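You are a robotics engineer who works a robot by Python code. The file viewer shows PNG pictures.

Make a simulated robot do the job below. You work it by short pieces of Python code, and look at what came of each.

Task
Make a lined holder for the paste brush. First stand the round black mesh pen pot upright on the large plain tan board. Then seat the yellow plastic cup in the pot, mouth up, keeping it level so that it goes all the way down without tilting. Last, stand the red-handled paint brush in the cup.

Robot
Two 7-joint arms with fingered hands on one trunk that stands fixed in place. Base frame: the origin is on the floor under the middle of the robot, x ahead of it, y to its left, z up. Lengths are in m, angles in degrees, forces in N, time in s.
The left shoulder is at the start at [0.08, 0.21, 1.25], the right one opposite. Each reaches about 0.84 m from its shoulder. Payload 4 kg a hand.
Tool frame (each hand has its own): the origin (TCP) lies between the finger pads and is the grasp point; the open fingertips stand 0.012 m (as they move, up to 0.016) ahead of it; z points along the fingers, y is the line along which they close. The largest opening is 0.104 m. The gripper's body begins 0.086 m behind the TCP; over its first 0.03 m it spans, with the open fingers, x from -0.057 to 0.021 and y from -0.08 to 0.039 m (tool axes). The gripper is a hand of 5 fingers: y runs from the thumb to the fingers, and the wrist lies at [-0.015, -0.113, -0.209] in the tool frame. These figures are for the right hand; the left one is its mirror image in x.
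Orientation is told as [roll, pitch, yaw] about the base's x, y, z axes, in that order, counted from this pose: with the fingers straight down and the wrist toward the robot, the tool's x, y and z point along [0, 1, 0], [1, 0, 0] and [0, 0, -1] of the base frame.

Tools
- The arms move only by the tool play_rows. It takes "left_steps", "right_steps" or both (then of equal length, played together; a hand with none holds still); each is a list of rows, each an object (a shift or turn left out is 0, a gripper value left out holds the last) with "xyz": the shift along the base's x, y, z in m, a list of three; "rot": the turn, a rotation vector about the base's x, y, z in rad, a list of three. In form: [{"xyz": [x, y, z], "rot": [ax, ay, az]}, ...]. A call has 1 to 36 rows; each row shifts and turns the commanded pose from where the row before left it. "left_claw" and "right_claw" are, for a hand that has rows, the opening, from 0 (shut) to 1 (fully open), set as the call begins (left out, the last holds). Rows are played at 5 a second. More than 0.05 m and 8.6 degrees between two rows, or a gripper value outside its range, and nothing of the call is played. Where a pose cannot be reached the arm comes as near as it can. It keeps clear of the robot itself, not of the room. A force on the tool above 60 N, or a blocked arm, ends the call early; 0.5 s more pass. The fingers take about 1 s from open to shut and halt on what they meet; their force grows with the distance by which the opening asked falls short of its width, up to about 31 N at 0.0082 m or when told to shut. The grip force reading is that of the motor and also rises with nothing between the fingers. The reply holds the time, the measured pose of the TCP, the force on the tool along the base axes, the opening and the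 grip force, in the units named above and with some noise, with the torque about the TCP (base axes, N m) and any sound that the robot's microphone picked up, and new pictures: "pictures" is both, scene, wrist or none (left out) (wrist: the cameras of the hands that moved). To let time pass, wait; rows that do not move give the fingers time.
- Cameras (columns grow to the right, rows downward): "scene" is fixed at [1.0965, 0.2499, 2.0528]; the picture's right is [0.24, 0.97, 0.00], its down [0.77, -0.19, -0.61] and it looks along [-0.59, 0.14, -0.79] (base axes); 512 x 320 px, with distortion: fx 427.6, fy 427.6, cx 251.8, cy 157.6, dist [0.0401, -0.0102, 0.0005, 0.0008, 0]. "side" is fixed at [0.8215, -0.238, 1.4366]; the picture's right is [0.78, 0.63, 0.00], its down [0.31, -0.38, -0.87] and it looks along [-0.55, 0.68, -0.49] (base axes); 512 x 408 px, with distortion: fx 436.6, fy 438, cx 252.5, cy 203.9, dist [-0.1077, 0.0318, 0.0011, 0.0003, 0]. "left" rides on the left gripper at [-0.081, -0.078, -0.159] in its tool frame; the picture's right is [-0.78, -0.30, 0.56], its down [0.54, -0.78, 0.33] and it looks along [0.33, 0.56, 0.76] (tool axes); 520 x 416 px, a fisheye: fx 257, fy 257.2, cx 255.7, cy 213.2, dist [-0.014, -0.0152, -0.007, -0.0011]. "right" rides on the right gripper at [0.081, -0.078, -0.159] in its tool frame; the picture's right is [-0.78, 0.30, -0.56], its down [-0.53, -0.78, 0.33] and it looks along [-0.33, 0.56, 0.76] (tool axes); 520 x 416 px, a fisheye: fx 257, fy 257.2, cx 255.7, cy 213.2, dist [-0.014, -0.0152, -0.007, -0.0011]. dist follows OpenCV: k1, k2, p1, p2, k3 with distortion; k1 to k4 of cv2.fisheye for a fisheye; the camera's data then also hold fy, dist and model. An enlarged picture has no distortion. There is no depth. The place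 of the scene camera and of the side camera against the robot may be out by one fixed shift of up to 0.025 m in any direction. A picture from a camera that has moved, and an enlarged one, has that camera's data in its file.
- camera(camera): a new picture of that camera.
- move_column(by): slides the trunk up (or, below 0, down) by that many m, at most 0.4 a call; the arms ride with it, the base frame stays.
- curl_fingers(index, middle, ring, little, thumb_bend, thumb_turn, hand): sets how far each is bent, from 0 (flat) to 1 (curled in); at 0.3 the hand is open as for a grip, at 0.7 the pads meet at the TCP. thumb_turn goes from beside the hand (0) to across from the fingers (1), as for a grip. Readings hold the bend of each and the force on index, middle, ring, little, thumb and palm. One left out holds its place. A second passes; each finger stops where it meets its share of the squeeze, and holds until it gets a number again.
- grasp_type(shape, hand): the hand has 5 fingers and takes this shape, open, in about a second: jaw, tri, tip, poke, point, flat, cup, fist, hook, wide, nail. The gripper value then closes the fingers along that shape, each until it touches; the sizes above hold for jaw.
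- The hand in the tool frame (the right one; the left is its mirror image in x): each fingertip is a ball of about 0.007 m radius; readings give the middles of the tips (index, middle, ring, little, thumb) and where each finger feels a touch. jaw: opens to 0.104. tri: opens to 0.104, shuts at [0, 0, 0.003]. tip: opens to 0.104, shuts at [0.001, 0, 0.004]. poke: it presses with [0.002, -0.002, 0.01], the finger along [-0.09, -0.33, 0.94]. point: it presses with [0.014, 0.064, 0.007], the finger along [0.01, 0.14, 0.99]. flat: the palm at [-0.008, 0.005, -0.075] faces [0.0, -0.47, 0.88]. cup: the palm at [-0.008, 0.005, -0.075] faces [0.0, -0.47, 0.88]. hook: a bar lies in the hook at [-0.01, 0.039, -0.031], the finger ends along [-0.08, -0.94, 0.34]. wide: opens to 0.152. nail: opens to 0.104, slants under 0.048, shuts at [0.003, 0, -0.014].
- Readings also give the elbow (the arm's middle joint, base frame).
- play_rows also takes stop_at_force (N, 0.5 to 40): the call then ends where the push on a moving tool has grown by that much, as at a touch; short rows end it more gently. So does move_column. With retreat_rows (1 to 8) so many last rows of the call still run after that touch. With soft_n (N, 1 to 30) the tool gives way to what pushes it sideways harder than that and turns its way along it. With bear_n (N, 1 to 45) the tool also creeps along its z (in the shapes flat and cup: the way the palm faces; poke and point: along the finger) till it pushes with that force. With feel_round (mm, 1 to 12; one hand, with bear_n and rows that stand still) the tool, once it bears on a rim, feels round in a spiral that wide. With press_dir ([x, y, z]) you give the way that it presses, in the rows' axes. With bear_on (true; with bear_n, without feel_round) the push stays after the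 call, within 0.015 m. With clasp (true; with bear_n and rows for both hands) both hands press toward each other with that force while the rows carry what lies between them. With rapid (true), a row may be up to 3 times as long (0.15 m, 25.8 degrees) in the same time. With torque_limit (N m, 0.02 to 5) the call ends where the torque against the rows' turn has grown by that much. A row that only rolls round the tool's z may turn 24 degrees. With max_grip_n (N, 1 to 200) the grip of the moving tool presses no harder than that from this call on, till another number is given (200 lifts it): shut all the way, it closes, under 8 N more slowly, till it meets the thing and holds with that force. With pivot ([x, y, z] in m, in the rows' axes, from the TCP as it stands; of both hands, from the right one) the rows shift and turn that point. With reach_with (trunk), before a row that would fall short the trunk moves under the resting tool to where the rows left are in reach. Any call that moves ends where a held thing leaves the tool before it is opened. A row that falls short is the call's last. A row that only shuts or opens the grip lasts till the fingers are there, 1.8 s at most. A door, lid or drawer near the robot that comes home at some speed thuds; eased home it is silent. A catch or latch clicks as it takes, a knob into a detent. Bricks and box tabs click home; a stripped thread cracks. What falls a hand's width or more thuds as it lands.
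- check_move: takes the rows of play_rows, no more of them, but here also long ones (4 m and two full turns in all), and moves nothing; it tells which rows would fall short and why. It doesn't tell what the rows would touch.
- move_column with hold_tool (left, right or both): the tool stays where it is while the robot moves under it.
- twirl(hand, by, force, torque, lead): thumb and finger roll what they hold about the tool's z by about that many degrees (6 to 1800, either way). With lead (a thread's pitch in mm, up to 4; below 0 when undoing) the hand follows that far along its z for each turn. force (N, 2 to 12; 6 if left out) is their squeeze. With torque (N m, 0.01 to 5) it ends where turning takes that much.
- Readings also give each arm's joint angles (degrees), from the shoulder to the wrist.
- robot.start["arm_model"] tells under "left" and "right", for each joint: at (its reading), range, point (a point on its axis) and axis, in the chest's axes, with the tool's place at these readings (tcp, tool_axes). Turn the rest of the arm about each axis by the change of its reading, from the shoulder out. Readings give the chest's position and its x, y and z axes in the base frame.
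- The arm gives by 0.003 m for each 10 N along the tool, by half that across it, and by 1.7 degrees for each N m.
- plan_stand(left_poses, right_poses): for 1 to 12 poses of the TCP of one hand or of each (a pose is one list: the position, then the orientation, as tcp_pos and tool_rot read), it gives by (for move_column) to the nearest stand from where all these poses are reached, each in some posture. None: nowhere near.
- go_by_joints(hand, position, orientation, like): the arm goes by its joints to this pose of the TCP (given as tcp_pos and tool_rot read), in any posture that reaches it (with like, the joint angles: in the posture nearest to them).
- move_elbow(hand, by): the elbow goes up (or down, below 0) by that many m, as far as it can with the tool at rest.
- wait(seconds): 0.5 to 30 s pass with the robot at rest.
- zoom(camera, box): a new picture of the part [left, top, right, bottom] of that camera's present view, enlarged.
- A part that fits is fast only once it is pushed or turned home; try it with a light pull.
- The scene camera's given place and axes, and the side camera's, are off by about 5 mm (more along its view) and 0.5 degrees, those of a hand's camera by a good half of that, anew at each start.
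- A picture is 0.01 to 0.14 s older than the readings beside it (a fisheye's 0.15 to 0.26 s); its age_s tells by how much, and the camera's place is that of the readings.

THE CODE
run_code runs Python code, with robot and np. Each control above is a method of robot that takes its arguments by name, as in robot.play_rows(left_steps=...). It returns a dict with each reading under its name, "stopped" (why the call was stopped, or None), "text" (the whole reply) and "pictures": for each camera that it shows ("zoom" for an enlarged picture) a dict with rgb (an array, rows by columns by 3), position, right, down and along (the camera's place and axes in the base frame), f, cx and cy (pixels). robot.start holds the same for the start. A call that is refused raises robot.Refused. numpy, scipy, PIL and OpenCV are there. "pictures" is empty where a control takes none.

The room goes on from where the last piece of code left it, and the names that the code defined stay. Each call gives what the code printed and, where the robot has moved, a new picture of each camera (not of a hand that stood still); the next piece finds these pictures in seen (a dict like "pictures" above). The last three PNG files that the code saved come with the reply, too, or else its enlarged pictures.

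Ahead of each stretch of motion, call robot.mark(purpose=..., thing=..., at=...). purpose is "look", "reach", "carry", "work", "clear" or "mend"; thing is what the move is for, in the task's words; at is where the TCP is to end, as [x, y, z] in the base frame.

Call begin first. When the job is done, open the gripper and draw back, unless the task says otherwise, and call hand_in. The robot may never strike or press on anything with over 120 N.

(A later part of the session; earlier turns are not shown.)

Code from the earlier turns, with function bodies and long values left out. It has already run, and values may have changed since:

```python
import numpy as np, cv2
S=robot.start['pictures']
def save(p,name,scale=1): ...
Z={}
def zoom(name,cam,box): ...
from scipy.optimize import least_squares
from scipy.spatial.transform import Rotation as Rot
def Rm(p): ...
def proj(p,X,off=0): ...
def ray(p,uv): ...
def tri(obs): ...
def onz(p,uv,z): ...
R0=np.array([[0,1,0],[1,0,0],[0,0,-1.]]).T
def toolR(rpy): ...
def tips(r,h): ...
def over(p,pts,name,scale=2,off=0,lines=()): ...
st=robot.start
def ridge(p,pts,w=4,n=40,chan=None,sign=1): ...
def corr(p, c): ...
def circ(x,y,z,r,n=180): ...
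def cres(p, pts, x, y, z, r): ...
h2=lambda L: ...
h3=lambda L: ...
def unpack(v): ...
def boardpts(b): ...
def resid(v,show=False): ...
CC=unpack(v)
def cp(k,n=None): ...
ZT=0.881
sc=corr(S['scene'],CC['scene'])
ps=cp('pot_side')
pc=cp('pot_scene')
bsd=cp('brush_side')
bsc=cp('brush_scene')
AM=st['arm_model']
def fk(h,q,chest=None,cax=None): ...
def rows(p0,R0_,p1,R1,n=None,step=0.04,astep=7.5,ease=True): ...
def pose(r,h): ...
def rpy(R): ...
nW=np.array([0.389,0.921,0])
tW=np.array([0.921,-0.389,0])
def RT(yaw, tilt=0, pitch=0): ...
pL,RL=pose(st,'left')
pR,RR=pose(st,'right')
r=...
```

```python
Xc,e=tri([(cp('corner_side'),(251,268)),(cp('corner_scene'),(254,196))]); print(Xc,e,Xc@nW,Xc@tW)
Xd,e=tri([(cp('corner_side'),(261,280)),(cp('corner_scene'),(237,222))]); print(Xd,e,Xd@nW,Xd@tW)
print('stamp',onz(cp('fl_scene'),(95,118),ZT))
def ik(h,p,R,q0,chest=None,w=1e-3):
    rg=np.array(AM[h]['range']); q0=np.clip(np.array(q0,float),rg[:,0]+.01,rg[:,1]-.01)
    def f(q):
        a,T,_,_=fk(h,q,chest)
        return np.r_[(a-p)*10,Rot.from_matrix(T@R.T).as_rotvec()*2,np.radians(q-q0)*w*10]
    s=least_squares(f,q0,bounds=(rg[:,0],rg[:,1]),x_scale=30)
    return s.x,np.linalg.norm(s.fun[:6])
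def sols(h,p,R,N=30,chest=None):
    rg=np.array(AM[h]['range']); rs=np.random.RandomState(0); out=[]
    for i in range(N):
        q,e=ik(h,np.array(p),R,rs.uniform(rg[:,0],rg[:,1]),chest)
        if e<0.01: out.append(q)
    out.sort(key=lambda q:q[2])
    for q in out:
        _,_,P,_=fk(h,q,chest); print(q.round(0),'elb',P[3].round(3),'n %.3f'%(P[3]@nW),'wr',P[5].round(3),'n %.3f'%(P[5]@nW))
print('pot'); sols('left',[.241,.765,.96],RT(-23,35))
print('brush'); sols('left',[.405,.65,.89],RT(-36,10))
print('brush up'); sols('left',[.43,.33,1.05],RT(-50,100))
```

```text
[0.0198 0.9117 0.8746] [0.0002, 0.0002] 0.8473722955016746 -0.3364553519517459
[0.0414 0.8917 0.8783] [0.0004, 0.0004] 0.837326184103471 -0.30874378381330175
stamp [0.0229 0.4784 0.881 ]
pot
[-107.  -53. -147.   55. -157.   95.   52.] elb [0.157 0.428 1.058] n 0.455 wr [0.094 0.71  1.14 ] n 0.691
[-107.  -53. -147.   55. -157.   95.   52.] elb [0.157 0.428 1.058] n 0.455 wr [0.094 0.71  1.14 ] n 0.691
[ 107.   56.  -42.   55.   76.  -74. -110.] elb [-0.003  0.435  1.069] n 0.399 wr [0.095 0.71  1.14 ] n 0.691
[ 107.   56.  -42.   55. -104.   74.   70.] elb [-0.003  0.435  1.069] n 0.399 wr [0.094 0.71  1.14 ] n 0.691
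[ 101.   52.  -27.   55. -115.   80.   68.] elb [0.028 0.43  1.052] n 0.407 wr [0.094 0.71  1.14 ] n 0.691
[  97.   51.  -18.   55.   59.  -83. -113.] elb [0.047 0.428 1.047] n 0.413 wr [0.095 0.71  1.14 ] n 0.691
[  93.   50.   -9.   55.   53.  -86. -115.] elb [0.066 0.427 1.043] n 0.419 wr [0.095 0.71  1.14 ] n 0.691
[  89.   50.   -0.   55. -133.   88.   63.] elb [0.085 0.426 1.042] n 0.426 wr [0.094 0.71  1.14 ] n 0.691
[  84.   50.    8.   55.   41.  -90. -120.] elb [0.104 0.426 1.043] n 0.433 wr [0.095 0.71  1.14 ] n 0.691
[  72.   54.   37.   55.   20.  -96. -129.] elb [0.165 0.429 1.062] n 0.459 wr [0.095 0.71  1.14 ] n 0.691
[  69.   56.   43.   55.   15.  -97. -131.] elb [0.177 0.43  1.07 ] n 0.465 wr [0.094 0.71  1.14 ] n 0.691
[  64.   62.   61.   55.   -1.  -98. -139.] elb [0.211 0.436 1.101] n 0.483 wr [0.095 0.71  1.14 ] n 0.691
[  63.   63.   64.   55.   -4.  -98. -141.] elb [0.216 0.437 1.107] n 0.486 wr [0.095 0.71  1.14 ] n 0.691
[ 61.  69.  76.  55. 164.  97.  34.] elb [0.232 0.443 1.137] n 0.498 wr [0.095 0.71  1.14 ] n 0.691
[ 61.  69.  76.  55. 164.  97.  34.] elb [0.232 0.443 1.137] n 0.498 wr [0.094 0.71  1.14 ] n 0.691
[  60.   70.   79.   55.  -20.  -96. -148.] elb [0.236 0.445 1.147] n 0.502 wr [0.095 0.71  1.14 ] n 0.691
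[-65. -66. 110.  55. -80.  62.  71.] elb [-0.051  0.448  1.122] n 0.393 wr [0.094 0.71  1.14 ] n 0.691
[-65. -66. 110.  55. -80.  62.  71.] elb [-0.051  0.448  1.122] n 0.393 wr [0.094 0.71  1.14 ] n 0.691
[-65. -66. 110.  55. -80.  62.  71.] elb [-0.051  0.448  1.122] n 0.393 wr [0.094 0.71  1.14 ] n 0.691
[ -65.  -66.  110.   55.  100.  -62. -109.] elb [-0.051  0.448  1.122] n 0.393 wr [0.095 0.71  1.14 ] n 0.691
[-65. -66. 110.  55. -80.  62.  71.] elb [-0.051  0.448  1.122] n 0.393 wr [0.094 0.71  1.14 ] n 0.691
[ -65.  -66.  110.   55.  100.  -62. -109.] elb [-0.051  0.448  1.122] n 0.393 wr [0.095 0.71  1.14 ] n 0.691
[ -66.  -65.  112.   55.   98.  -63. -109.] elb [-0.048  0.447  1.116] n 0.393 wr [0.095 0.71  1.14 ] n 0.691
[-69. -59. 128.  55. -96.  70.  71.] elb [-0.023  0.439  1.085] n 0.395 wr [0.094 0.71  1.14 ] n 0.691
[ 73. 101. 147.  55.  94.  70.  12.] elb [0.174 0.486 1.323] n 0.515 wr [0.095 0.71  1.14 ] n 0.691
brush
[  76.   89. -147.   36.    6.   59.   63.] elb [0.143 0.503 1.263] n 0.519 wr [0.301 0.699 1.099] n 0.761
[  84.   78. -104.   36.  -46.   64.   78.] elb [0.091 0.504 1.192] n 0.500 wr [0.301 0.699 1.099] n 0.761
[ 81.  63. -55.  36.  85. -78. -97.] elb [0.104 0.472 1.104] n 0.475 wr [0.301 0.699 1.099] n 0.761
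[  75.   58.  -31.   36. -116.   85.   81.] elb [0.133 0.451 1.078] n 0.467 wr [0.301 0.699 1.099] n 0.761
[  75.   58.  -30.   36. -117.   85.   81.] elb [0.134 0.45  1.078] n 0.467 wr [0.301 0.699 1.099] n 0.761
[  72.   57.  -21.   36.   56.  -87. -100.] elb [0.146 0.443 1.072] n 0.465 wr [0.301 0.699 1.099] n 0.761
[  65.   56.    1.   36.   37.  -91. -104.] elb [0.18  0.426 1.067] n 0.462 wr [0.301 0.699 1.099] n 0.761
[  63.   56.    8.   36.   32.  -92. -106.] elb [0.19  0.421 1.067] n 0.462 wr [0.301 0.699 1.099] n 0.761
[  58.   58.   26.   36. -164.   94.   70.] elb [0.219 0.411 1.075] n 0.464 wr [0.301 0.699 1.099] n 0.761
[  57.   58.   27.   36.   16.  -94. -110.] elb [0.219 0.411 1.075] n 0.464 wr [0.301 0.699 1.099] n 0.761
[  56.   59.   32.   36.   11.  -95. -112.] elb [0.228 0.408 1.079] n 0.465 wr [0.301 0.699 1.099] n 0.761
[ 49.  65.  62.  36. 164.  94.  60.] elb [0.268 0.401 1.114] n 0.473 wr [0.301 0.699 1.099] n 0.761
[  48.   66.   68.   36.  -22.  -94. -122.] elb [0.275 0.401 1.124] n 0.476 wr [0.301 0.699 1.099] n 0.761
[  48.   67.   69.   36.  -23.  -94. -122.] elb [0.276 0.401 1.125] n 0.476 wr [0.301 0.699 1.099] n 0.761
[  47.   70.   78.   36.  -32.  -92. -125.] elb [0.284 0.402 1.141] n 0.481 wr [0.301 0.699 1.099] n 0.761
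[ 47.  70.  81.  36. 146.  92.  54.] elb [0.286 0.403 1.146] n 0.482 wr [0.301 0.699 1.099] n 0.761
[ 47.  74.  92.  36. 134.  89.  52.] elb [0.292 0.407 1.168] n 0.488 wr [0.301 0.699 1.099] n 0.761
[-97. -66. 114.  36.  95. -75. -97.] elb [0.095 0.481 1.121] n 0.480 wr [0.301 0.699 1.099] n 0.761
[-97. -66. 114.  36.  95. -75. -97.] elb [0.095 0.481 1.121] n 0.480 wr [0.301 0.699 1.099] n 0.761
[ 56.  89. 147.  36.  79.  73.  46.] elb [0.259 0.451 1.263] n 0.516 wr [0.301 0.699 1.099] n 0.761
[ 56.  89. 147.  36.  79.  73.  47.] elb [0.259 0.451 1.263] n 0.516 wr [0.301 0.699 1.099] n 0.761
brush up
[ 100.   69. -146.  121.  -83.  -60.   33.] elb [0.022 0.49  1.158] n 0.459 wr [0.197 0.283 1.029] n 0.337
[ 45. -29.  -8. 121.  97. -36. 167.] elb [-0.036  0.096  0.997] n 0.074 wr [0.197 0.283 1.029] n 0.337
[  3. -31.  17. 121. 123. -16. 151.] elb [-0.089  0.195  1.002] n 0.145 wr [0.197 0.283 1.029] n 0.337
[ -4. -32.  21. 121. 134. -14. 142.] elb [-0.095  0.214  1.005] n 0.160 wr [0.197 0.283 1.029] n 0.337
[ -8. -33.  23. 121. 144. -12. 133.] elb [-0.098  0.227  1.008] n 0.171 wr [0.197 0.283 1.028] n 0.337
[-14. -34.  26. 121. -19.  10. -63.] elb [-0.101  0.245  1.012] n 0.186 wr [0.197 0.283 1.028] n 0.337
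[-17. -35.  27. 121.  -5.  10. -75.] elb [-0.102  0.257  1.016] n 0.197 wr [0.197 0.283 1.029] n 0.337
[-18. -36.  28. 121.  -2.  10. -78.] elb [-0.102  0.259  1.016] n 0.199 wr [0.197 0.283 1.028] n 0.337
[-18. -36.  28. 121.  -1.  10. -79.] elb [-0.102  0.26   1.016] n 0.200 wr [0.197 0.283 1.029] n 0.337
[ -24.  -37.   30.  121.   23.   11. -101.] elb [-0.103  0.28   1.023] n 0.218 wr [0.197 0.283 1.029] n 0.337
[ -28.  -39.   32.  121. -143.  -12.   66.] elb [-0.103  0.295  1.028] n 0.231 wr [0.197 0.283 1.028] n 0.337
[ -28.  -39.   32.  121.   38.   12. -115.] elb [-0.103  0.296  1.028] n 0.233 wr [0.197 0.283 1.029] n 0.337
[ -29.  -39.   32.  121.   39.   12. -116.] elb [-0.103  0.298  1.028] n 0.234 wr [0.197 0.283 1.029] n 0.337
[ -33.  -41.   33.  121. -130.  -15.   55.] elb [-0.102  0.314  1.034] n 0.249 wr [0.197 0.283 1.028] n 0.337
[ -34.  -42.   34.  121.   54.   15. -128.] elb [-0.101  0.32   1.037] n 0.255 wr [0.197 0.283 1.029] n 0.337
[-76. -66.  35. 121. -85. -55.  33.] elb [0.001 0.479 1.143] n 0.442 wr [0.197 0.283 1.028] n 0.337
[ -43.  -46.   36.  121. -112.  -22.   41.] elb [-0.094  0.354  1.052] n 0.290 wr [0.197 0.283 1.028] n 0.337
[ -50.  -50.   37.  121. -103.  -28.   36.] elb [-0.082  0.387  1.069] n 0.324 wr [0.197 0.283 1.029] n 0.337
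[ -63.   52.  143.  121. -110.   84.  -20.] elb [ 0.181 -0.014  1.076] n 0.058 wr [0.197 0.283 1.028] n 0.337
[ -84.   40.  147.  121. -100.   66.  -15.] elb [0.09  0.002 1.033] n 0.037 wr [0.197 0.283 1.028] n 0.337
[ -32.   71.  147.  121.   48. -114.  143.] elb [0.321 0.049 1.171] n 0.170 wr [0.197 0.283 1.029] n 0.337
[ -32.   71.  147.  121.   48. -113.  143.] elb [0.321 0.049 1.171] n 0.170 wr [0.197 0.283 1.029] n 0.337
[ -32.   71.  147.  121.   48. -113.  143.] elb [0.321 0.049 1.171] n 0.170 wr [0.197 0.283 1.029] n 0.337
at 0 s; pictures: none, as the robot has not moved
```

```python
from scipy.spatial.transform import Slerp
def simpath(h,q,wps,n=8,verbose=True):
    p,R,_,_=fk(h,q)
    for (p1,R1) in wps:
        rv=Rot.from_matrix(R1@R.T).as_rotvec(); worst=0; minz=9; maxn=-9
        for i in range(1,n+1):
            q,e=ik(h,p+(np.array(p1)-p)*i/n,Rot.from_rotvec(rv*i/n).as_matrix()@R,q); worst=max(worst,e)
            P=fk(h,q)[2]; minz=min(minz,P[3][2]); maxn=max(maxn,P[5]@nW,P[3]@nW)
        p=np.array(p1);R=R1
        if verbose: print(np.round(p,3),q.round(0),'elb',P[3].round(3),'wr',P[5].round(3),'err %.3f minz %.3f maxn %.3f'%(worst,minz,maxn))
    return q
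q0=np.array(st['left_joint angles'])
q1=simpath('left',q0,[([.223,.723,1.03],RT(-23,35)),([.24,.762,.955],RT(-23,35)),([.235,.74,1.02],RT(-23,35))])
for yaw in (-23,-50,-70,-90):
    print(yaw); q2=simpath('left',q1,[([.43,.33,1.02],RT(yaw,35)),([.43,.33,.958],RT(yaw,35))])
q3=simpath('left',q1,[([.40,.645,.95],RT(-36,6)),([.40,.645,.89],RT(-36,6)),([.39,.60,1.0],RT(-36,6))])
for yaw in (-60,-90,-110,-130,-150):
    print(yaw); q4=simpath('left',q3,[([.43,.33,1.17],RT(yaw,96)),([.43,.33,1.04],RT(yaw,96))],n=14)
```

```text
[0.223 0.723 1.03 ] [ 107.   52.  -29.   72.   67.  -90. -100.] elb [0.005 0.423 1.052] wr [0.077 0.668 1.21 ] err 0.000 minz 1.052 maxn 0.645
[0.24  0.762 0.955] [ 102.   52.  -29.   56.   67.  -79. -112.] elb [0.023 0.427 1.051] wr [0.094 0.707 1.135] err 0.000 minz 1.049 maxn 0.688
[0.235 0.74  1.02 ] [ 105.   54.  -29.   67.   67.  -87. -102.] elb [0.013 0.431 1.058] wr [0.089 0.685 1.2  ] err 0.000 minz 1.051 maxn 0.685
-23
[0.43 0.33 1.02] [ 71.  21. -59. 130.  11. -90. -35.] elb [0.097 0.309 0.967] wr [0.284 0.275 1.2  ] err 0.000 minz 0.963 maxn 0.628
[0.43  0.33  0.958] [ 80.  -0. -61. 125.   3. -76. -53.] elb [0.061 0.201 0.95 ] wr [0.284 0.275 1.138] err 0.000 minz 0.950 maxn 0.364
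-50
[0.43 0.33 1.02] [ 82.  24. -54. 125.  45. -89. -65.] elb [0.08  0.325 0.972] wr [0.275 0.348 1.2  ] err 0.000 minz 0.972 maxn 0.635
[0.43  0.33  0.958] [ 90.   8. -58. 120.  38. -84. -81.] elb [0.063 0.242 0.952] wr [0.275 0.348 1.138] err 0.000 minz 0.952 maxn 0.427
-70
[0.43 0.33 1.02] [ 83.  31. -50. 115.  66. -93. -83.] elb [0.082 0.356 0.987] wr [0.29 0.4  1.2 ] err 0.000 minz 0.986 maxn 0.640
[0.43  0.33  0.958] [ 89.  20. -55. 112.  59. -90. -95.] elb [0.066 0.301 0.964] wr [0.29  0.4   1.138] err 0.000 minz 0.964 maxn 0.481
-90
[0.43 0.33 1.02] [  80.   39.  -48.  103.   81. -100.  -99.] elb [0.097 0.388 1.009] wr [0.322 0.443 1.2  ] err 0.000 minz 1.004 maxn 0.646
[0.43  0.33  0.958] [  84.   30.  -52.  100.   74.  -97. -110.] elb [0.08  0.352 0.985] wr [0.322 0.443 1.138] err 0.000 minz 0.985 maxn 0.534
[0.4   0.645 0.95 ] [ 77.  64. -35.  39.  69. -92. -90.] elb [0.128 0.469 1.105] wr [0.304 0.706 1.16 ] err 0.000 minz 1.061 maxn 0.769
[0.4   0.645 0.89 ] [ 75.  61. -36.  32.  68. -86. -97.] elb [0.133 0.459 1.091] wr [0.304 0.706 1.1  ] err 0.000 minz 1.091 maxn 0.769
[0.39 0.6  1.  ] [ 81.  60. -35.  59.  69. -99. -77.] elb [0.107 0.461 1.087] wr [0.294 0.661 1.21 ] err 0.000 minz 1.083 maxn 0.763
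-60
[0.43 0.33 1.17] [  90.  -10.  -41.  137.   66.  -65. -142.] elb [0.066 0.144 0.957] wr [0.192 0.323 1.163] err 0.000 minz 0.950 maxn 0.688
[0.43 0.33 1.04] [  25.  -23.   14.  121.   90.  -45. -172.] elb [-0.04   0.148  0.982] wr [0.193 0.325 1.048] err 0.106 minz 0.961 maxn 0.375
-90
[0.43 0.33 1.17] [  84.   16.  -29.  116.  102.  -85. -144.] elb [0.077 0.278 0.957] wr [0.22  0.443 1.163] err 0.000 minz 0.957 maxn 0.695
[0.43 0.33 1.04] [  87.    1.  -29.  102.   96.  -95. -171.] elb [0.07  0.197 0.95 ] wr [0.22  0.443 1.033] err 0.000 minz 0.950 maxn 0.494
-110
[0.43 0.33 1.17] [  75.   29.  -24.   98.  115.  -99. -148.] elb [0.105 0.338 0.98 ] wr [0.272 0.508 1.163] err 0.000 minz 0.979 maxn 0.700
[0.43 0.33 1.04] [  78.   17.  -26.   85.  106. -107. -171.] elb [0.087 0.283 0.959] wr [0.272 0.508 1.033] err 0.000 minz 0.959 maxn 0.574
-130
[0.43 0.33 1.17] [  65.   41.  -20.   78.  124. -114. -151.] elb [0.149 0.378 1.011] wr [0.342 0.552 1.163] err 0.000 minz 1.005 maxn 0.705
[0.43 0.33 1.04] [  76.   33.  -38.   69.  117. -115. -172.] elb [0.106 0.36  0.991] wr [0.336 0.546 1.043] err 0.125 minz 0.991 maxn 0.641
-150
[0.43 0.33 1.17] [  75.   65.  -66.   62.  155. -115. -172.] elb [0.132 0.474 1.116] wr [0.414 0.564 1.166] err 0.091 minz 1.032 maxn 0.711
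[0.43 0.33 1.04] [  77.   47.  -59.   63.  133. -115. -172.] elb [0.113 0.421 1.039] wr [0.385 0.547 1.064] err 0.493 minz 1.039 maxn 0.679
at 0 s; pictures: none, as the robot has not moved
```

```python
def simyaw(h,q,start,wps,n=10):
    # waypoints as (position, yaw, tilt): interpolated in those numbers
    p,y,t=start
    for (p1,y1,t1) in wps:
        worst=0; minz=9; maxn=-9
        for i in range(1,n+1):
            s=i/n
            q,e=ik(h,np.array(p)+(np.array(p1)-p)*s,RT(y+(y1-y)*s,t+(t1-t)*s),q); worst=max(worst,e)
            P=fk(h,q)[2]; minz=min(minz,P[3][2]); maxn=max(maxn,P[5]@nW,P[3]@nW)
        p,y,t=np.array(p1),y1,t1
        print(np.round(p,3),y,t,q.round(0),'elb',P[3].round(3),'wr',P[5].round(3),'err %.3f minz %.3f maxn %.3f'%(worst,minz,maxn))
    return q
qa=simyaw('left',q0,(pL,0,0),[([.223,.723,1.03],157,-35),([.24,.762,.955],157,-35),([.235,.74,1.02],157,-35)])
for yaw in (30,50,70,90):
    qb=simyaw('left',qa,([.235,.74,1.02],157,-35),[([.43,.33,1.02],yaw,-35),([.43,.33,.958],yaw,-35)])
print('brush')
qc=simyaw('left',qa,([.235,.74,1.02],157,-35),[([.41,.66,.95],144,-10),([.41,.66,.89],144,-10),([.40,.62,1.0],144,-10)])
for yaw in (0,20,40,60,80):
    qd=simyaw('left',qc,([.40,.62,1.0],144,-10),[([.43,.33,1.18],yaw,-98),([.43,.33,1.06],yaw,-98)])
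```

```text
[0.223 0.723 1.03 ] 157 -35 [  90.   46.  -44.   88.  -16. -104.  112.] elb [0.066 0.415 1.031] wr [0.276 0.557 1.193] err 0.000 minz 1.031 maxn 0.620
[0.24  0.762 0.955] 157 -35 [ 87.  44. -45.  72. -17. -90. 120.] elb [0.076 0.41  1.026] wr [0.293 0.596 1.118] err 0.000 minz 1.025 maxn 0.663
[0.235 0.74  1.02 ] 157 -35 [  88.   47.  -44.   83.  -15. -101.  114.] elb [0.074 0.421 1.037] wr [0.288 0.574 1.183] err 0.000 minz 1.026 maxn 0.660
[0.43 0.33 1.02] 30 -35 [ 95.  27. -60. 120.  49. -84.  31.] elb [0.053 0.333 0.977] wr [0.266 0.388 1.183] err 0.000 minz 0.961 maxn 0.589
[0.43  0.33  0.958] 30 -35 [103.  12. -66. 115.  42. -79.  16.] elb [0.049 0.26  0.955] wr [0.266 0.388 1.121] err 0.000 minz 0.955 maxn 0.461
[0.43 0.33 1.02] 50 -35 [ 98.  21. -72. 129.  24. -83.  52.] elb [0.048 0.305 0.967] wr [0.256 0.328 1.183] err 0.000 minz 0.959 maxn 0.592
[0.43  0.33  0.958] 50 -35 [106.  -9. -67. 124.  14. -76.  22.] elb [0.078 0.151 0.955] wr [0.256 0.328 1.121] err 0.000 minz 0.950 maxn 0.402
[0.43 0.33 1.02] 70 -35 [ 89.  19. -78. 132.  -4. -91.  77.] elb [0.063 0.302 0.965] wr [0.267 0.269 1.183] err 0.000 minz 0.962 maxn 0.595
[0.43  0.33  0.958] 70 -35 [ 107.   36. -111.  126.   -3.  -77.  101.] elb [0.009 0.378 1.012] wr [0.267 0.269 1.121] err 0.000 minz 0.957 maxn 0.352
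[0.43 0.33 1.02] 90 -35 [  67.   26.  -75.  128.  -20. -110.  103.] elb [0.111 0.332 0.977] wr [0.298 0.217 1.183] err 0.000 minz 0.973 maxn 0.598
[0.43  0.33  0.958] 90 -35 [  93.   18. -101.  123.  -26.  -95.  107.] elb [0.056 0.306 0.967] wr [0.298 0.217 1.121] err 0.000 minz 0.964 maxn 0.342
brush
[0.41 0.66 0.95] 144 -10 [  58.   60.  -42.   49.   -2. -106.  112.] elb [0.204 0.431 1.089] wr [0.472 0.552 1.153] err 0.000 minz 1.040 maxn 0.692
[0.41 0.66 0.89] 144 -10 [ 56.  57. -43.  43.  -3. -98. 116.] elb [0.203 0.419 1.073] wr [0.472 0.552 1.093] err 0.000 minz 1.073 maxn 0.692
[0.4  0.62 1.  ] 144 -10 [  45.   53.  -12.   64.  -32. -115.   96.] elb [0.24  0.374 1.055] wr [0.462 0.512 1.203] err 0.000 minz 1.055 maxn 0.688
[0.43 0.33 1.18] 0 -98 [  56.   32.   -2.   84.  104. -101.   33.] elb [0.16  0.327 0.985] wr [0.317 0.535 1.136] err 0.000 minz 0.958 maxn 0.616
[0.43 0.33 1.06] 0 -98 [  56.   24.   -3.   71.   99. -105.   12.] elb [0.138 0.298 0.969] wr [0.317 0.535 1.016] err 0.000 minz 0.969 maxn 0.616
[0.43 0.33 1.18] 20 -98 [ 61.  19.  -4. 103.  97. -86.  37.] elb [0.118 0.281 0.96 ] wr [0.253 0.484 1.136] err 0.000 minz 0.953 maxn 0.579
[0.43 0.33 1.06] 20 -98 [ 61.  10.  -4.  89.  97. -89.  13.] elb [0.094 0.237 0.951] wr [0.253 0.484 1.016] err 0.000 minz 0.951 maxn 0.544
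[0.43 0.33 1.18] 40 -98 [ 64.   5.  -7. 119.  84. -69.  39.] elb [0.081 0.217 0.95 ] wr [0.211 0.414 1.136] err 0.000 minz 0.950 maxn 0.581
[0.43 0.33 1.06] 40 -98 [ 64.  -6.  -6. 104.  93. -70.  11.] elb [0.056 0.164 0.954] wr [0.211 0.414 1.016] err 0.000 minz 0.950 maxn 0.464
[0.43 0.33 1.18] 60 -98 [ 57. -10.  -9. 133.  64. -47.  44.] elb [0.037 0.15  0.959] wr [0.196 0.334 1.136] err 0.000 minz 0.950 maxn 0.584
[0.43 0.33 1.06] 60 -98 [ 58. -22.  -8. 115.  93. -44.   3.] elb [0.01  0.101 0.979] wr [0.196 0.334 1.016] err 0.000 minz 0.961 maxn 0.384
[0.43 0.33 1.18] 80 -98 [ 38. -20. -16. 138.  -8. -22.  97.] elb [-0.018  0.139  0.975] wr [0.208 0.254 1.136] err 0.000 minz 0.950 maxn 0.586
[0.43 0.33 1.06] 80 -98 [ 36. -30. -10. 119.  -7.   7.  96.] elb [-0.057  0.114  1.   ] wr [0.208 0.254 1.016] err 0.000 minz 0.979 maxn 0.315
at 0 s; pictures: none, as the robot has not moved
```

```python
from scipy.interpolate import PchipInterpolator
CMD={}
def setcmd(r,h='left'): CMD[h]=pose(r,h)
def plan(wps,h='left',vmax=0.038,amax=7.0,nmin=2,ease=True):
    """smooth rows through waypoints (position, rotation matrix) from the commanded pose"""
    p0,Rc=CMD[h]; P=[np.array(p0)]+[np.array(w[0],float) for w in wps]; Rs=[Rc]+[w[1] for w in wps]
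    L=[0]
    for i in range(1,len(P)):
        L.append(L[-1]+max(np.linalg.norm(P[i]-P[i-1])/vmax,np.degrees(np.linalg.norm(Rot.from_matrix(Rs[i]@Rs[i-1].T).as_rotvec()))/amax,1e-3))
    L=np.array(L); f=PchipInterpolator(L,np.array(P)); sl=Slerp(L,Rot.from_matrix(np.array(Rs)))
    n=max(nmin,int(np.ceil(L[-1]))+(2 if ease else 0))
    while True:
        w=np.ones(n)
        if ease and n>=3:
            w[0]=w[-1]=0.35
            if n>=6: w[1]=w[-2]=0.72
        s=np.r_[0,np.cumsum(w)]/w.sum()*L[-1]; s[-1]=L[-1]; s=np.clip(s,0,L[-1])
        X=f(s); Q=sl(s)
        out=[{'xyz':(X[i+1]-X[i]).tolist(),'rot':(Q[i+1]*Q[i].inv()).as_rotvec().tolist()} for i in range(n)]
        if max(np.linalg.norm(o['xyz']) for o in out)<0.049 and max(np.linalg.norm(o['rot']) for o in out)<np.radians(8.5): return out
        n+=1
def show(r,h='left'):
    print('stopped',r['stopped'],'t',r['time_s'])
    for k in r:
        if k.startswith(h) or k.startswith('chest p') or 'sound' in k or 'heard' in k: print(' ',k,r[k])
    extra=[k for k in r if not(k.startswith('left') or k.startswith('right') or k in('stopped','text','time_s','pictures','chest position','chest axes','trunk travel left (down, up)'))]
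    for k in extra: print('  *',k,r[k])
def go(wps,h='left',claw=None,vmax=0.038,amax=7.0,nmin=2,ease=True,still=0,**kw):
    global last
    rw=plan(wps,h,vmax,amax,nmin,ease)+[{'xyz':[0,0,0]}]*still
    a={h+'_steps':rw}; a.update(kw)
    if claw is not None: a[h+'_claw']=claw
    r=robot.play_rows(**a); last=r
    if r['stopped']: setcmd(r,h)
    else: CMD[h]=(np.array(wps[-1][0],float),wps[-1][1])
    print(len(rw),'rows'); show(r,h); return r
POT=np.array([0.241,0.7652,0.977]); Rp=RT(-23,35)
Gp=POT+np.array([0,0,-0.022])-0.004*nW
pre=Gp-0.075*Rp[:,2]
robot.mark(purpose='reach',thing='black mesh pen pot',at=Gp.tolist())
r=robot.move_column(by=0.06,hold_tool='left'); show(r); setcmd(r)
wps=[(pre-0.06*Rp[:,2]+np.array([0.02,-0.02,0]),RT(-20,30)),(pre,Rp)]
print(robot.check_move(left_steps=plan(wps))['text'])
r=go(wps)
```

```text
stopped None t 1.6
  left_tcp_pos [0.4128, 0.4269, 1.2809]
  left_tool_rot [-0.1, 0.1, 0.0]
  left_force [0.2, 0.4, -0.5]
  left_moment [0.0, -0.03, 0.02]
  left_finger_gap 0.1036
  left_grip_force 0.0
  left_shape jaw
  left_bend [0.3, 0.3, 0.3, 0.3, 0.3, 0.97]
  left_finger forces [0.1, 0.1, 0.0, 0.1, 0.1, 0.0]
  left_fingertips [[-0.0061, 0.0575, 0.0031], [0.0114, 0.0595, 0.0037], [0.0283, 0.0596, 0.0], [0.0427, 0.0566, -0.0189], [0.0003, -0.0592, 0.0015]]
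  left_joint angles [74.1, 78.8, -31.8, 97.9, 73.2, -112.0, 7.1]
  left_elbow [0.1484, 0.4942, 1.2363]
  chest position [0.0026, 0.0027, 1.3084]
every row is in reach
left fingertips at the last pose, as now bent (base frame): [[0.272, 0.695, 1.012], [0.279, 0.708, 1.021], [0.284, 0.718, 1.034], [0.282, 0.721, 1.058], [0.166, 0.745, 1.016]]
14 rows
stopped None t 5.6
  left_tcp_pos [0.2211, 0.7205, 1.0157]
  left_tool_rot [35.1, -0.3, -23.1]
  left_force [0.0, 0.3, 0.5]
  left_moment [0.01, 0.06, 0.03]
  left_finger_gap 0.1036
  left_grip_force 0.1
  left_shape jaw
  left_bend [0.3, 0.3, 0.3, 0.3, 0.3, 0.97]
  left_finger forces [0.0, 0.1, 0.0, 0.1, 0.1, 0.1]
  left_fingertips [[-0.0061, 0.0575, 0.0031], [0.0114, 0.0595, 0.0037], [0.0283, 0.0596, 0.0], [0.0427, 0.0566, -0.0189], [0.0003, -0.0592, 0.0015]]
  left_joint angles [94.9, 41.2, -6.5, 70.4, 51.7, -92.4, -113.0]
  left_elbow [0.0611, 0.3905, 1.0696]
  left joints allow a turn about the tool's z of [130.0, -320.0]
  chest position [0.0025, 0.0031, 1.3093]
at 6 s; pictures: scene, right, left, side
```

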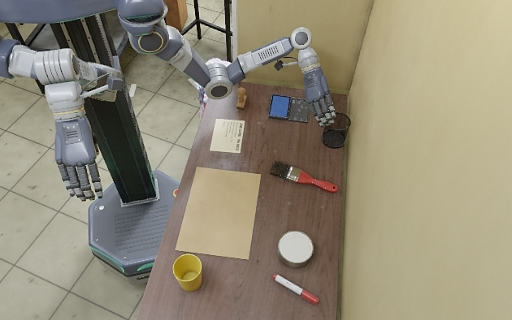

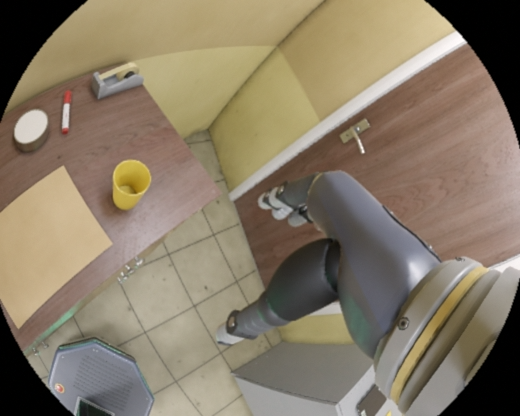

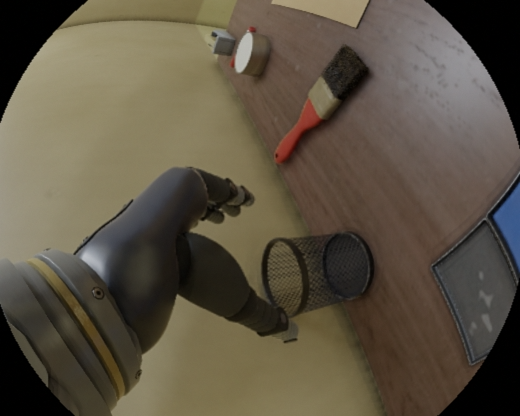

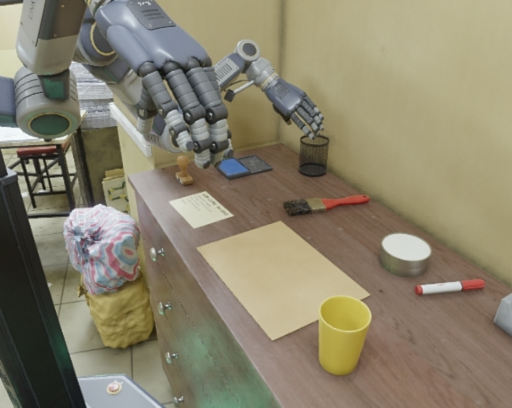

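```python
import io,contextlib
def qz(name,cam,box):
    p=robot.zoom(camera=cam,box=box)['pictures']['zoom']; Z[name]=p; return p
r1=last; T1=tips(r1,'left')
qz('pot2_left','left',[250,205,390,345]); qz('f2_side','side',[270,95,350,159]); qz('f2_scene','scene',[285,95,365,145]); qz('brush2_left','left',[260,35,390,175])
L=[circ(.241,.7652,.9771,.0407),circ(.241,.7652,ZT,.0405)]
over(cp('pot2_left'),T1,'a.png',2,lines=L); over(cp('f2_side'),T1,'b.png',2,lines=L); over(cp('f2_scene'),T1,'c.png',3,lines=L)
```

```text
at 6 s; pictures: a.png, b.png, c.png
```

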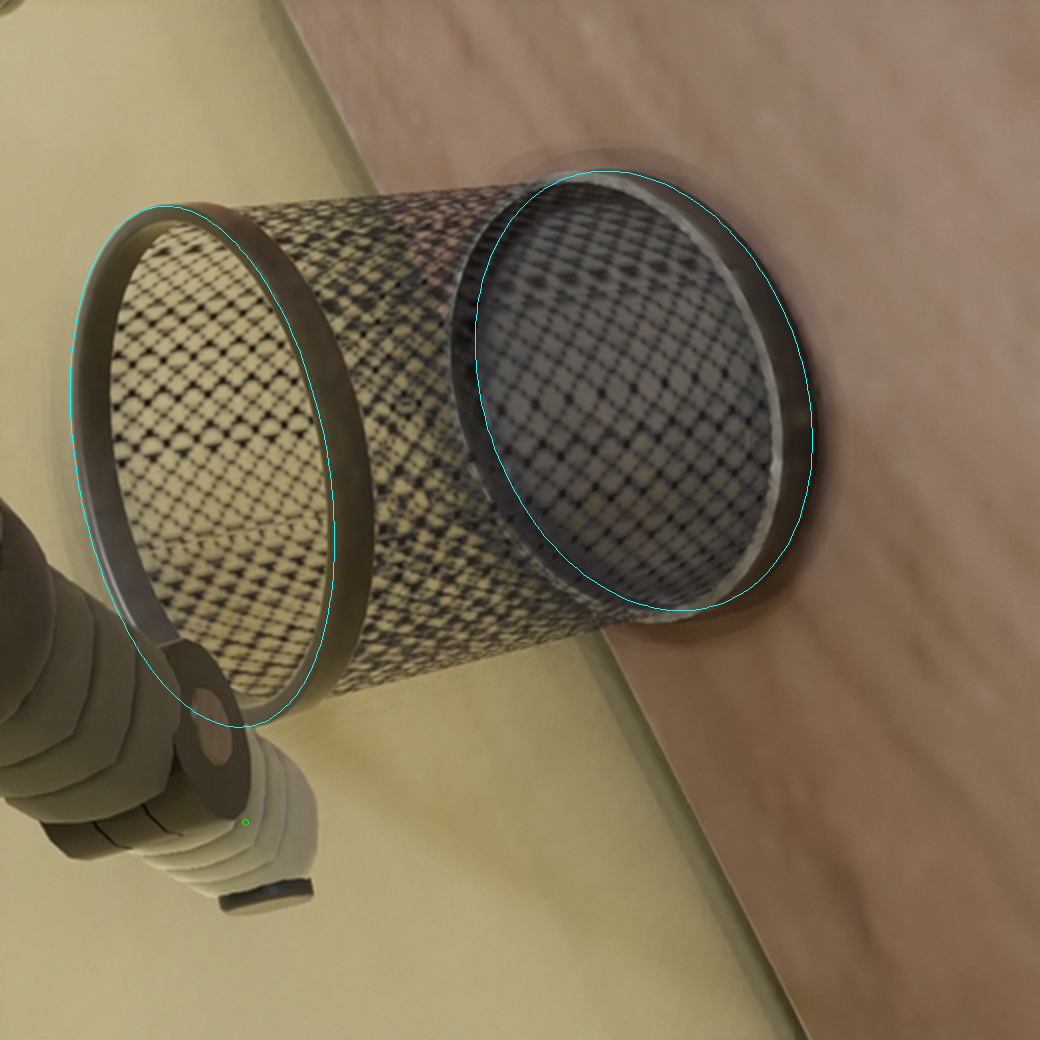

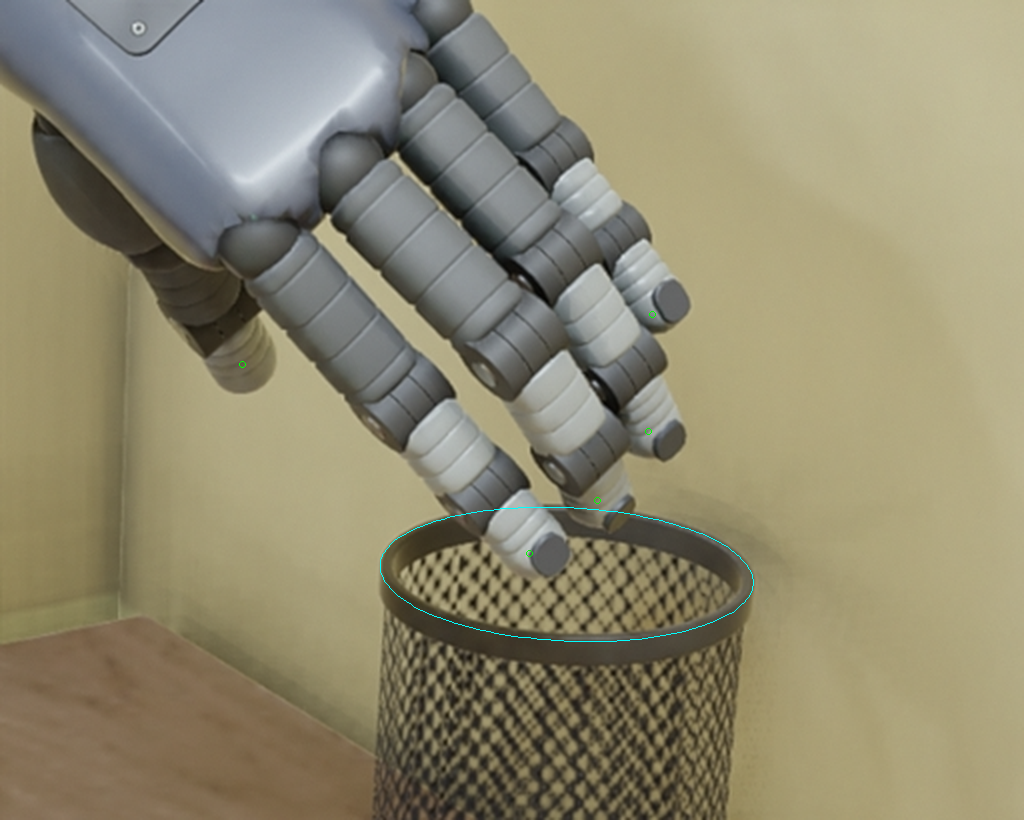

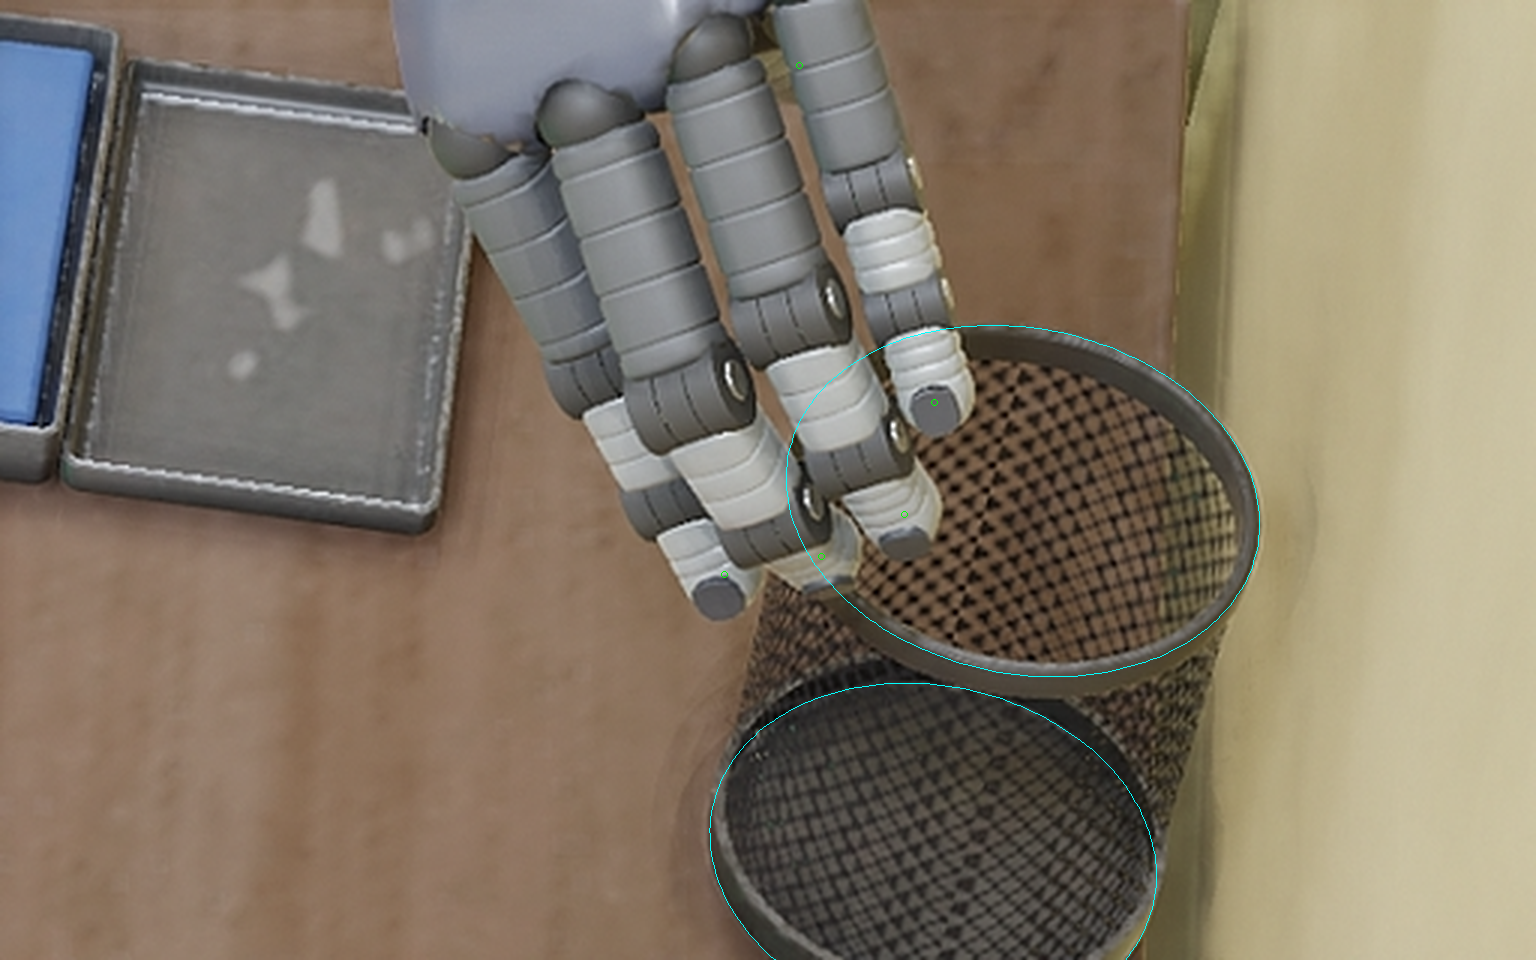

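```python
r=go([(Gp,Rp)],vmax=0.02)
r=robot.play_rows(left_steps=[{'xyz':[0,0,0]}]*5,left_claw=0.62,max_grip_n=10); last=r; show(r)
qz('g_side','side',[270,110,350,184]); qz('g_left','left',[170,130,390,350])
over(cp('g_side'),tips(r,'left'),'a.png',2,lines=L); over(cp('g_left'),tips(r,'left'),'b.png',2,lines=L)
```

```text
6 rows
stopped None t 7.3
  left_tcp_pos [0.2376, 0.7607, 0.956]
  left_tool_rot [35.1, -0.3, -23.2]
  left_force [-0.6, 0.5, 0.0]
  left_moment [0.01, 0.01, -0.02]
  left_finger_gap 0.1036
  left_grip_force 0.1
  left_shape jaw
  left_bend [0.3, 0.3, 0.3, 0.3, 0.3, 0.97]
  left_finger forces [0.0, 0.0, 0.1, 0.0, 0.0, 0.1]
  left_fingertips [[-0.0061, 0.0575, 0.0031], [0.0114, 0.0595, 0.0037], [0.0283, 0.0596, 0.0], [0.0427, 0.0566, -0.0189], [0.0003, -0.0592, 0.0015]]
  left_joint angles [92.0, 44.9, -6.2, 51.8, 51.8, -81.4, -123.1]
  left_elbow [0.0709, 0.4084, 1.083]
  left joints allow a turn about the tool's z of [90.0, -100.0]
  chest position [0.0026, 0.0033, 1.3093]
stopped None t 9.1
  left_tcp_pos [0.2376, 0.7606, 0.9559]
  left_tool_rot [35.2, -0.3, -23.1]
  left_force [-0.7, 0.3, 0.0]
  left_mean force [0.01, 0.03, -0.23]
  left_moment [0.01, 0.0, -0.03]
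  left_finger_gap 0.0749
  left_grip_force 10.4
  left_shape jaw
  left_bend [0.42, 0.41, 0.44, 0.45, 0.41, 0.99]
  left_finger forces [4.6, 2.4, 1.4, 0.0, 8.3, 0.0]
  left_fingertips [[-0.0062, 0.0426, 0.0039], [0.0107, 0.0457, 0.0042], [0.0283, 0.0418, 0.0002], [0.0423, 0.042, -0.0127], [-0.0001, -0.0437, 0.0029]]
  left_touch [[-0.006, 0.0379, 0.0041], [0.0108, 0.0405, 0.004], [0.0257, 0.0372, -0.0014], None, [-0.0014, -0.0392, 0.0021]]
  left_joint angles [92.0, 44.9, -6.3, 51.8, 51.7, -81.4, -123.1]
  left_elbow [0.0716, 0.4068, 1.0823]
  left joints allow a turn about the tool's z of [90.0, -100.0]
  chest position [0.0026, 0.0034, 1.3093]
at 9 s; pictures: scene, left, side, a.png, b.png
```

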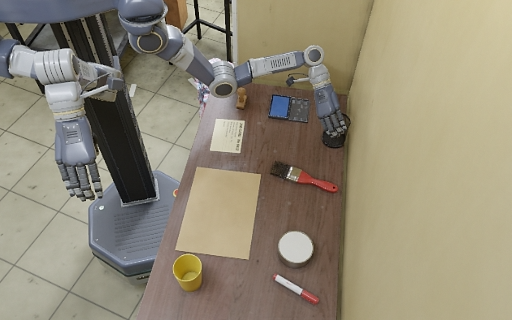

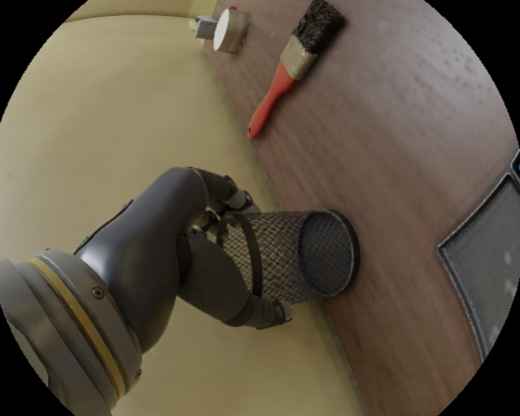

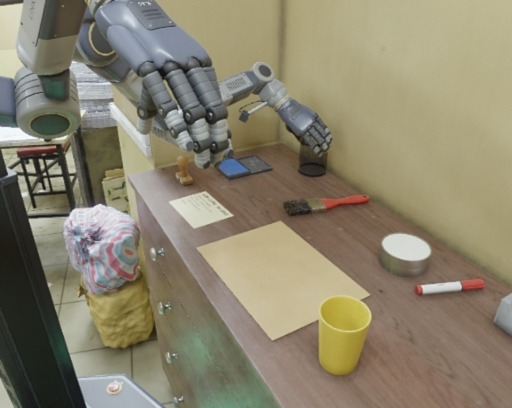

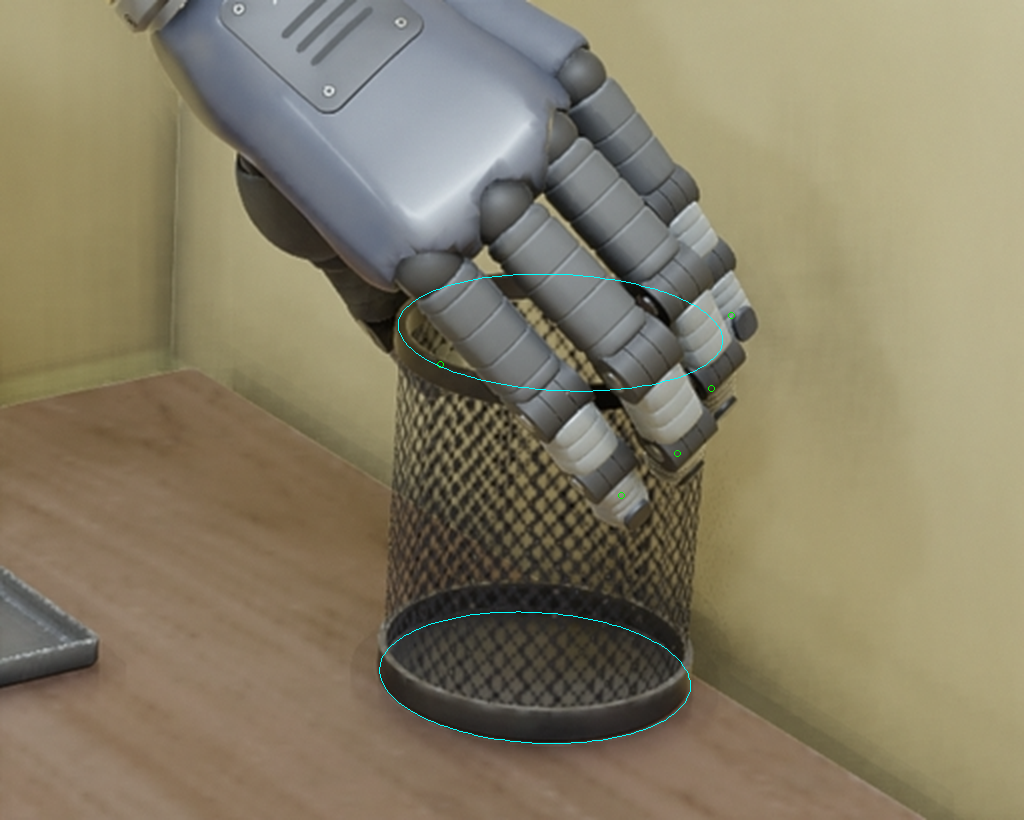

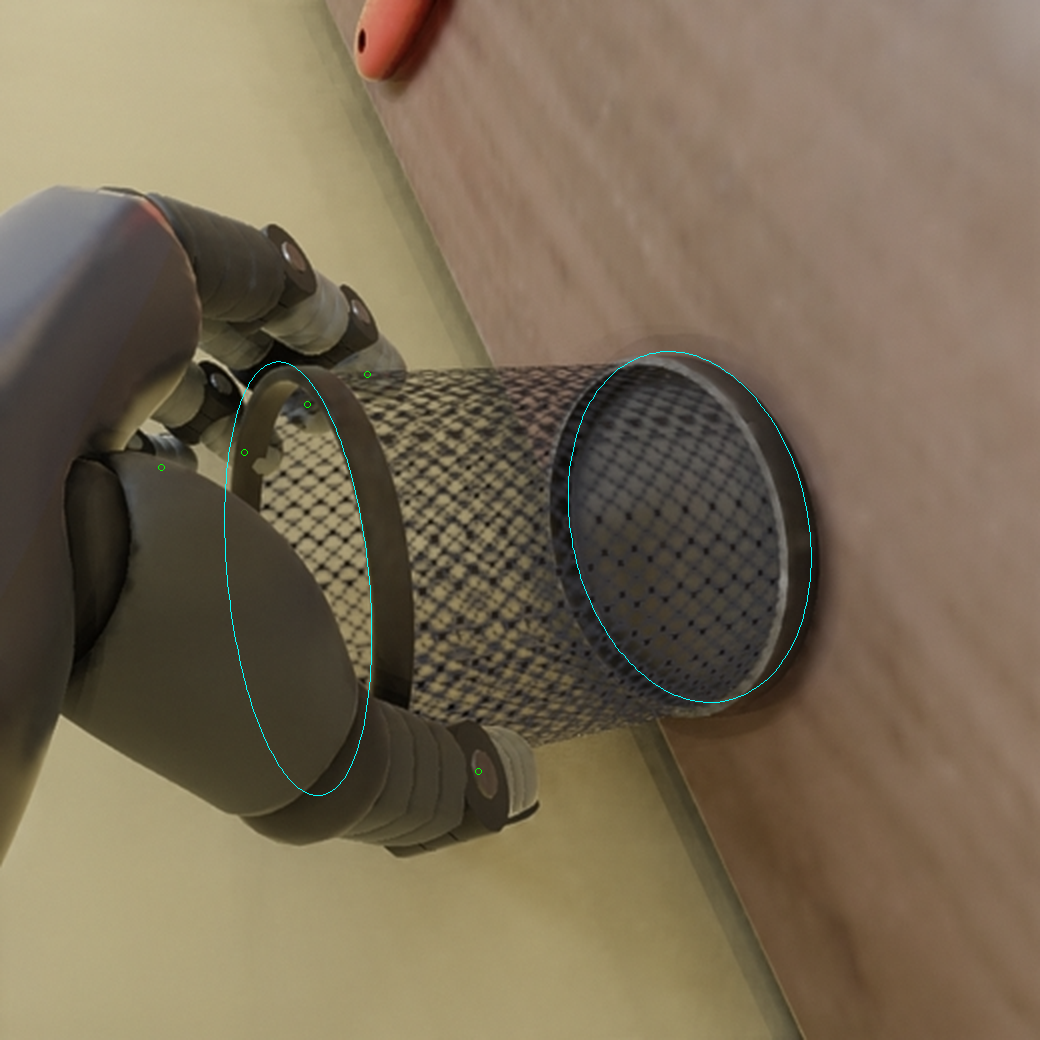

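```python
rg=last; setcmd(rg); pg,Rg=pose(rg,'left')
potT=Rg.T@(np.array([0.2402,0.7648,ZT])-pg)   # pot's bottom centre in tool frame
def yawed(R,a): return Rot.from_euler('z',a,degrees=True).as_matrix()@R
Rb=yawed(Rg,-35); PB=np.array([0.442,0.325,0.8833]); Gb=PB-Rb@potT; print(Gb)
robot.mark(purpose='carry',thing='black mesh pen pot',at=Gb.tolist())
wps=[(pg+[0,0,0.03]-0.006*nW,Rg),(pg+[0.02,0,0.06]-0.07*nW,yawed(Rg,-4)),(Gb+[-0.025,0.05,0.055],yawed(Rg,-31)),(Gb+[0,0,0.012],Rb)]
print(robot.check_move(left_steps=plan(wps,vmax=0.034))['text'])
r=go(wps,vmax=0.034,still=2)
qz('p3_side','side',[235,205,345,293]); qz('p3_scene','scene',[185,165,275,235]); qz('p3_left','left',[170,130,390,350])
p,R=pose(r,'left'); c=p+R@potT; print(c)
L=[circ(c[0],c[1],c[2]+.096,.0407),circ(*c,.0405)]
over(cp('p3_side'),tips(r,'left'),'a.png',2,lines=L); over(cp('p3_scene'),tips(r,'left'),'b.png',2,lines=L); over(cp('p3_left'),tips(r,'left'),'c.png',2,lines=L)
```

```text
[0.4375 0.3231 0.9582]
every row is in reach
left fingertips at the last pose, as now bent (base frame): [[0.457, 0.285, 0.964], [0.47, 0.291, 0.973], [0.479, 0.299, 0.986], [0.482, 0.302, 1.005], [0.415, 0.361, 0.968]]
20 rows
stopped stopped in row 9 (left hand): the held thing left the tool; the commanded pose is now the measured one t 11.3
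  left_tcp_pos [0.2607, 0.5927, 1.0156]
  left_tool_rot [34.9, -0.2, -35.4]
  left_force [-0.3, 0.0, -0.4]
  left_moment [-0.03, 0.02, -0.02]
  left_finger_gap 0.0675
  left_grip_force 0.0
  left_shape jaw
  left_bend [0.45, 0.45, 0.45, 0.45, 0.43, 1.0]
  left_finger forces [0.0, 0.0, 0.1, 0.0, 0.1, 0.0]
  left_fingertips [[-0.007, 0.0386, 0.0046], [0.0106, 0.0398, 0.0038], [0.0282, 0.0398, 0.0002], [0.0423, 0.042, -0.0127], [0.0001, -0.0398, 0.0031]]
  left_joint angles [91.5, 25.4, -7.1, 95.0, 53.8, -103.3, -110.8]
  left_elbow [0.074, 0.3214, 1.0321]
  left joints allow a turn about the tool's z of [200.0, -210.0]
  chest position [0.0029, 0.0036, 1.3089]
  * stopped in row 9 (left hand) the held thing left the tool; the commanded pose is now the measured one
[0.2638 0.596  0.9407]
at 12 s; pictures: scene, left, side, a.png, b.png, c.png
```

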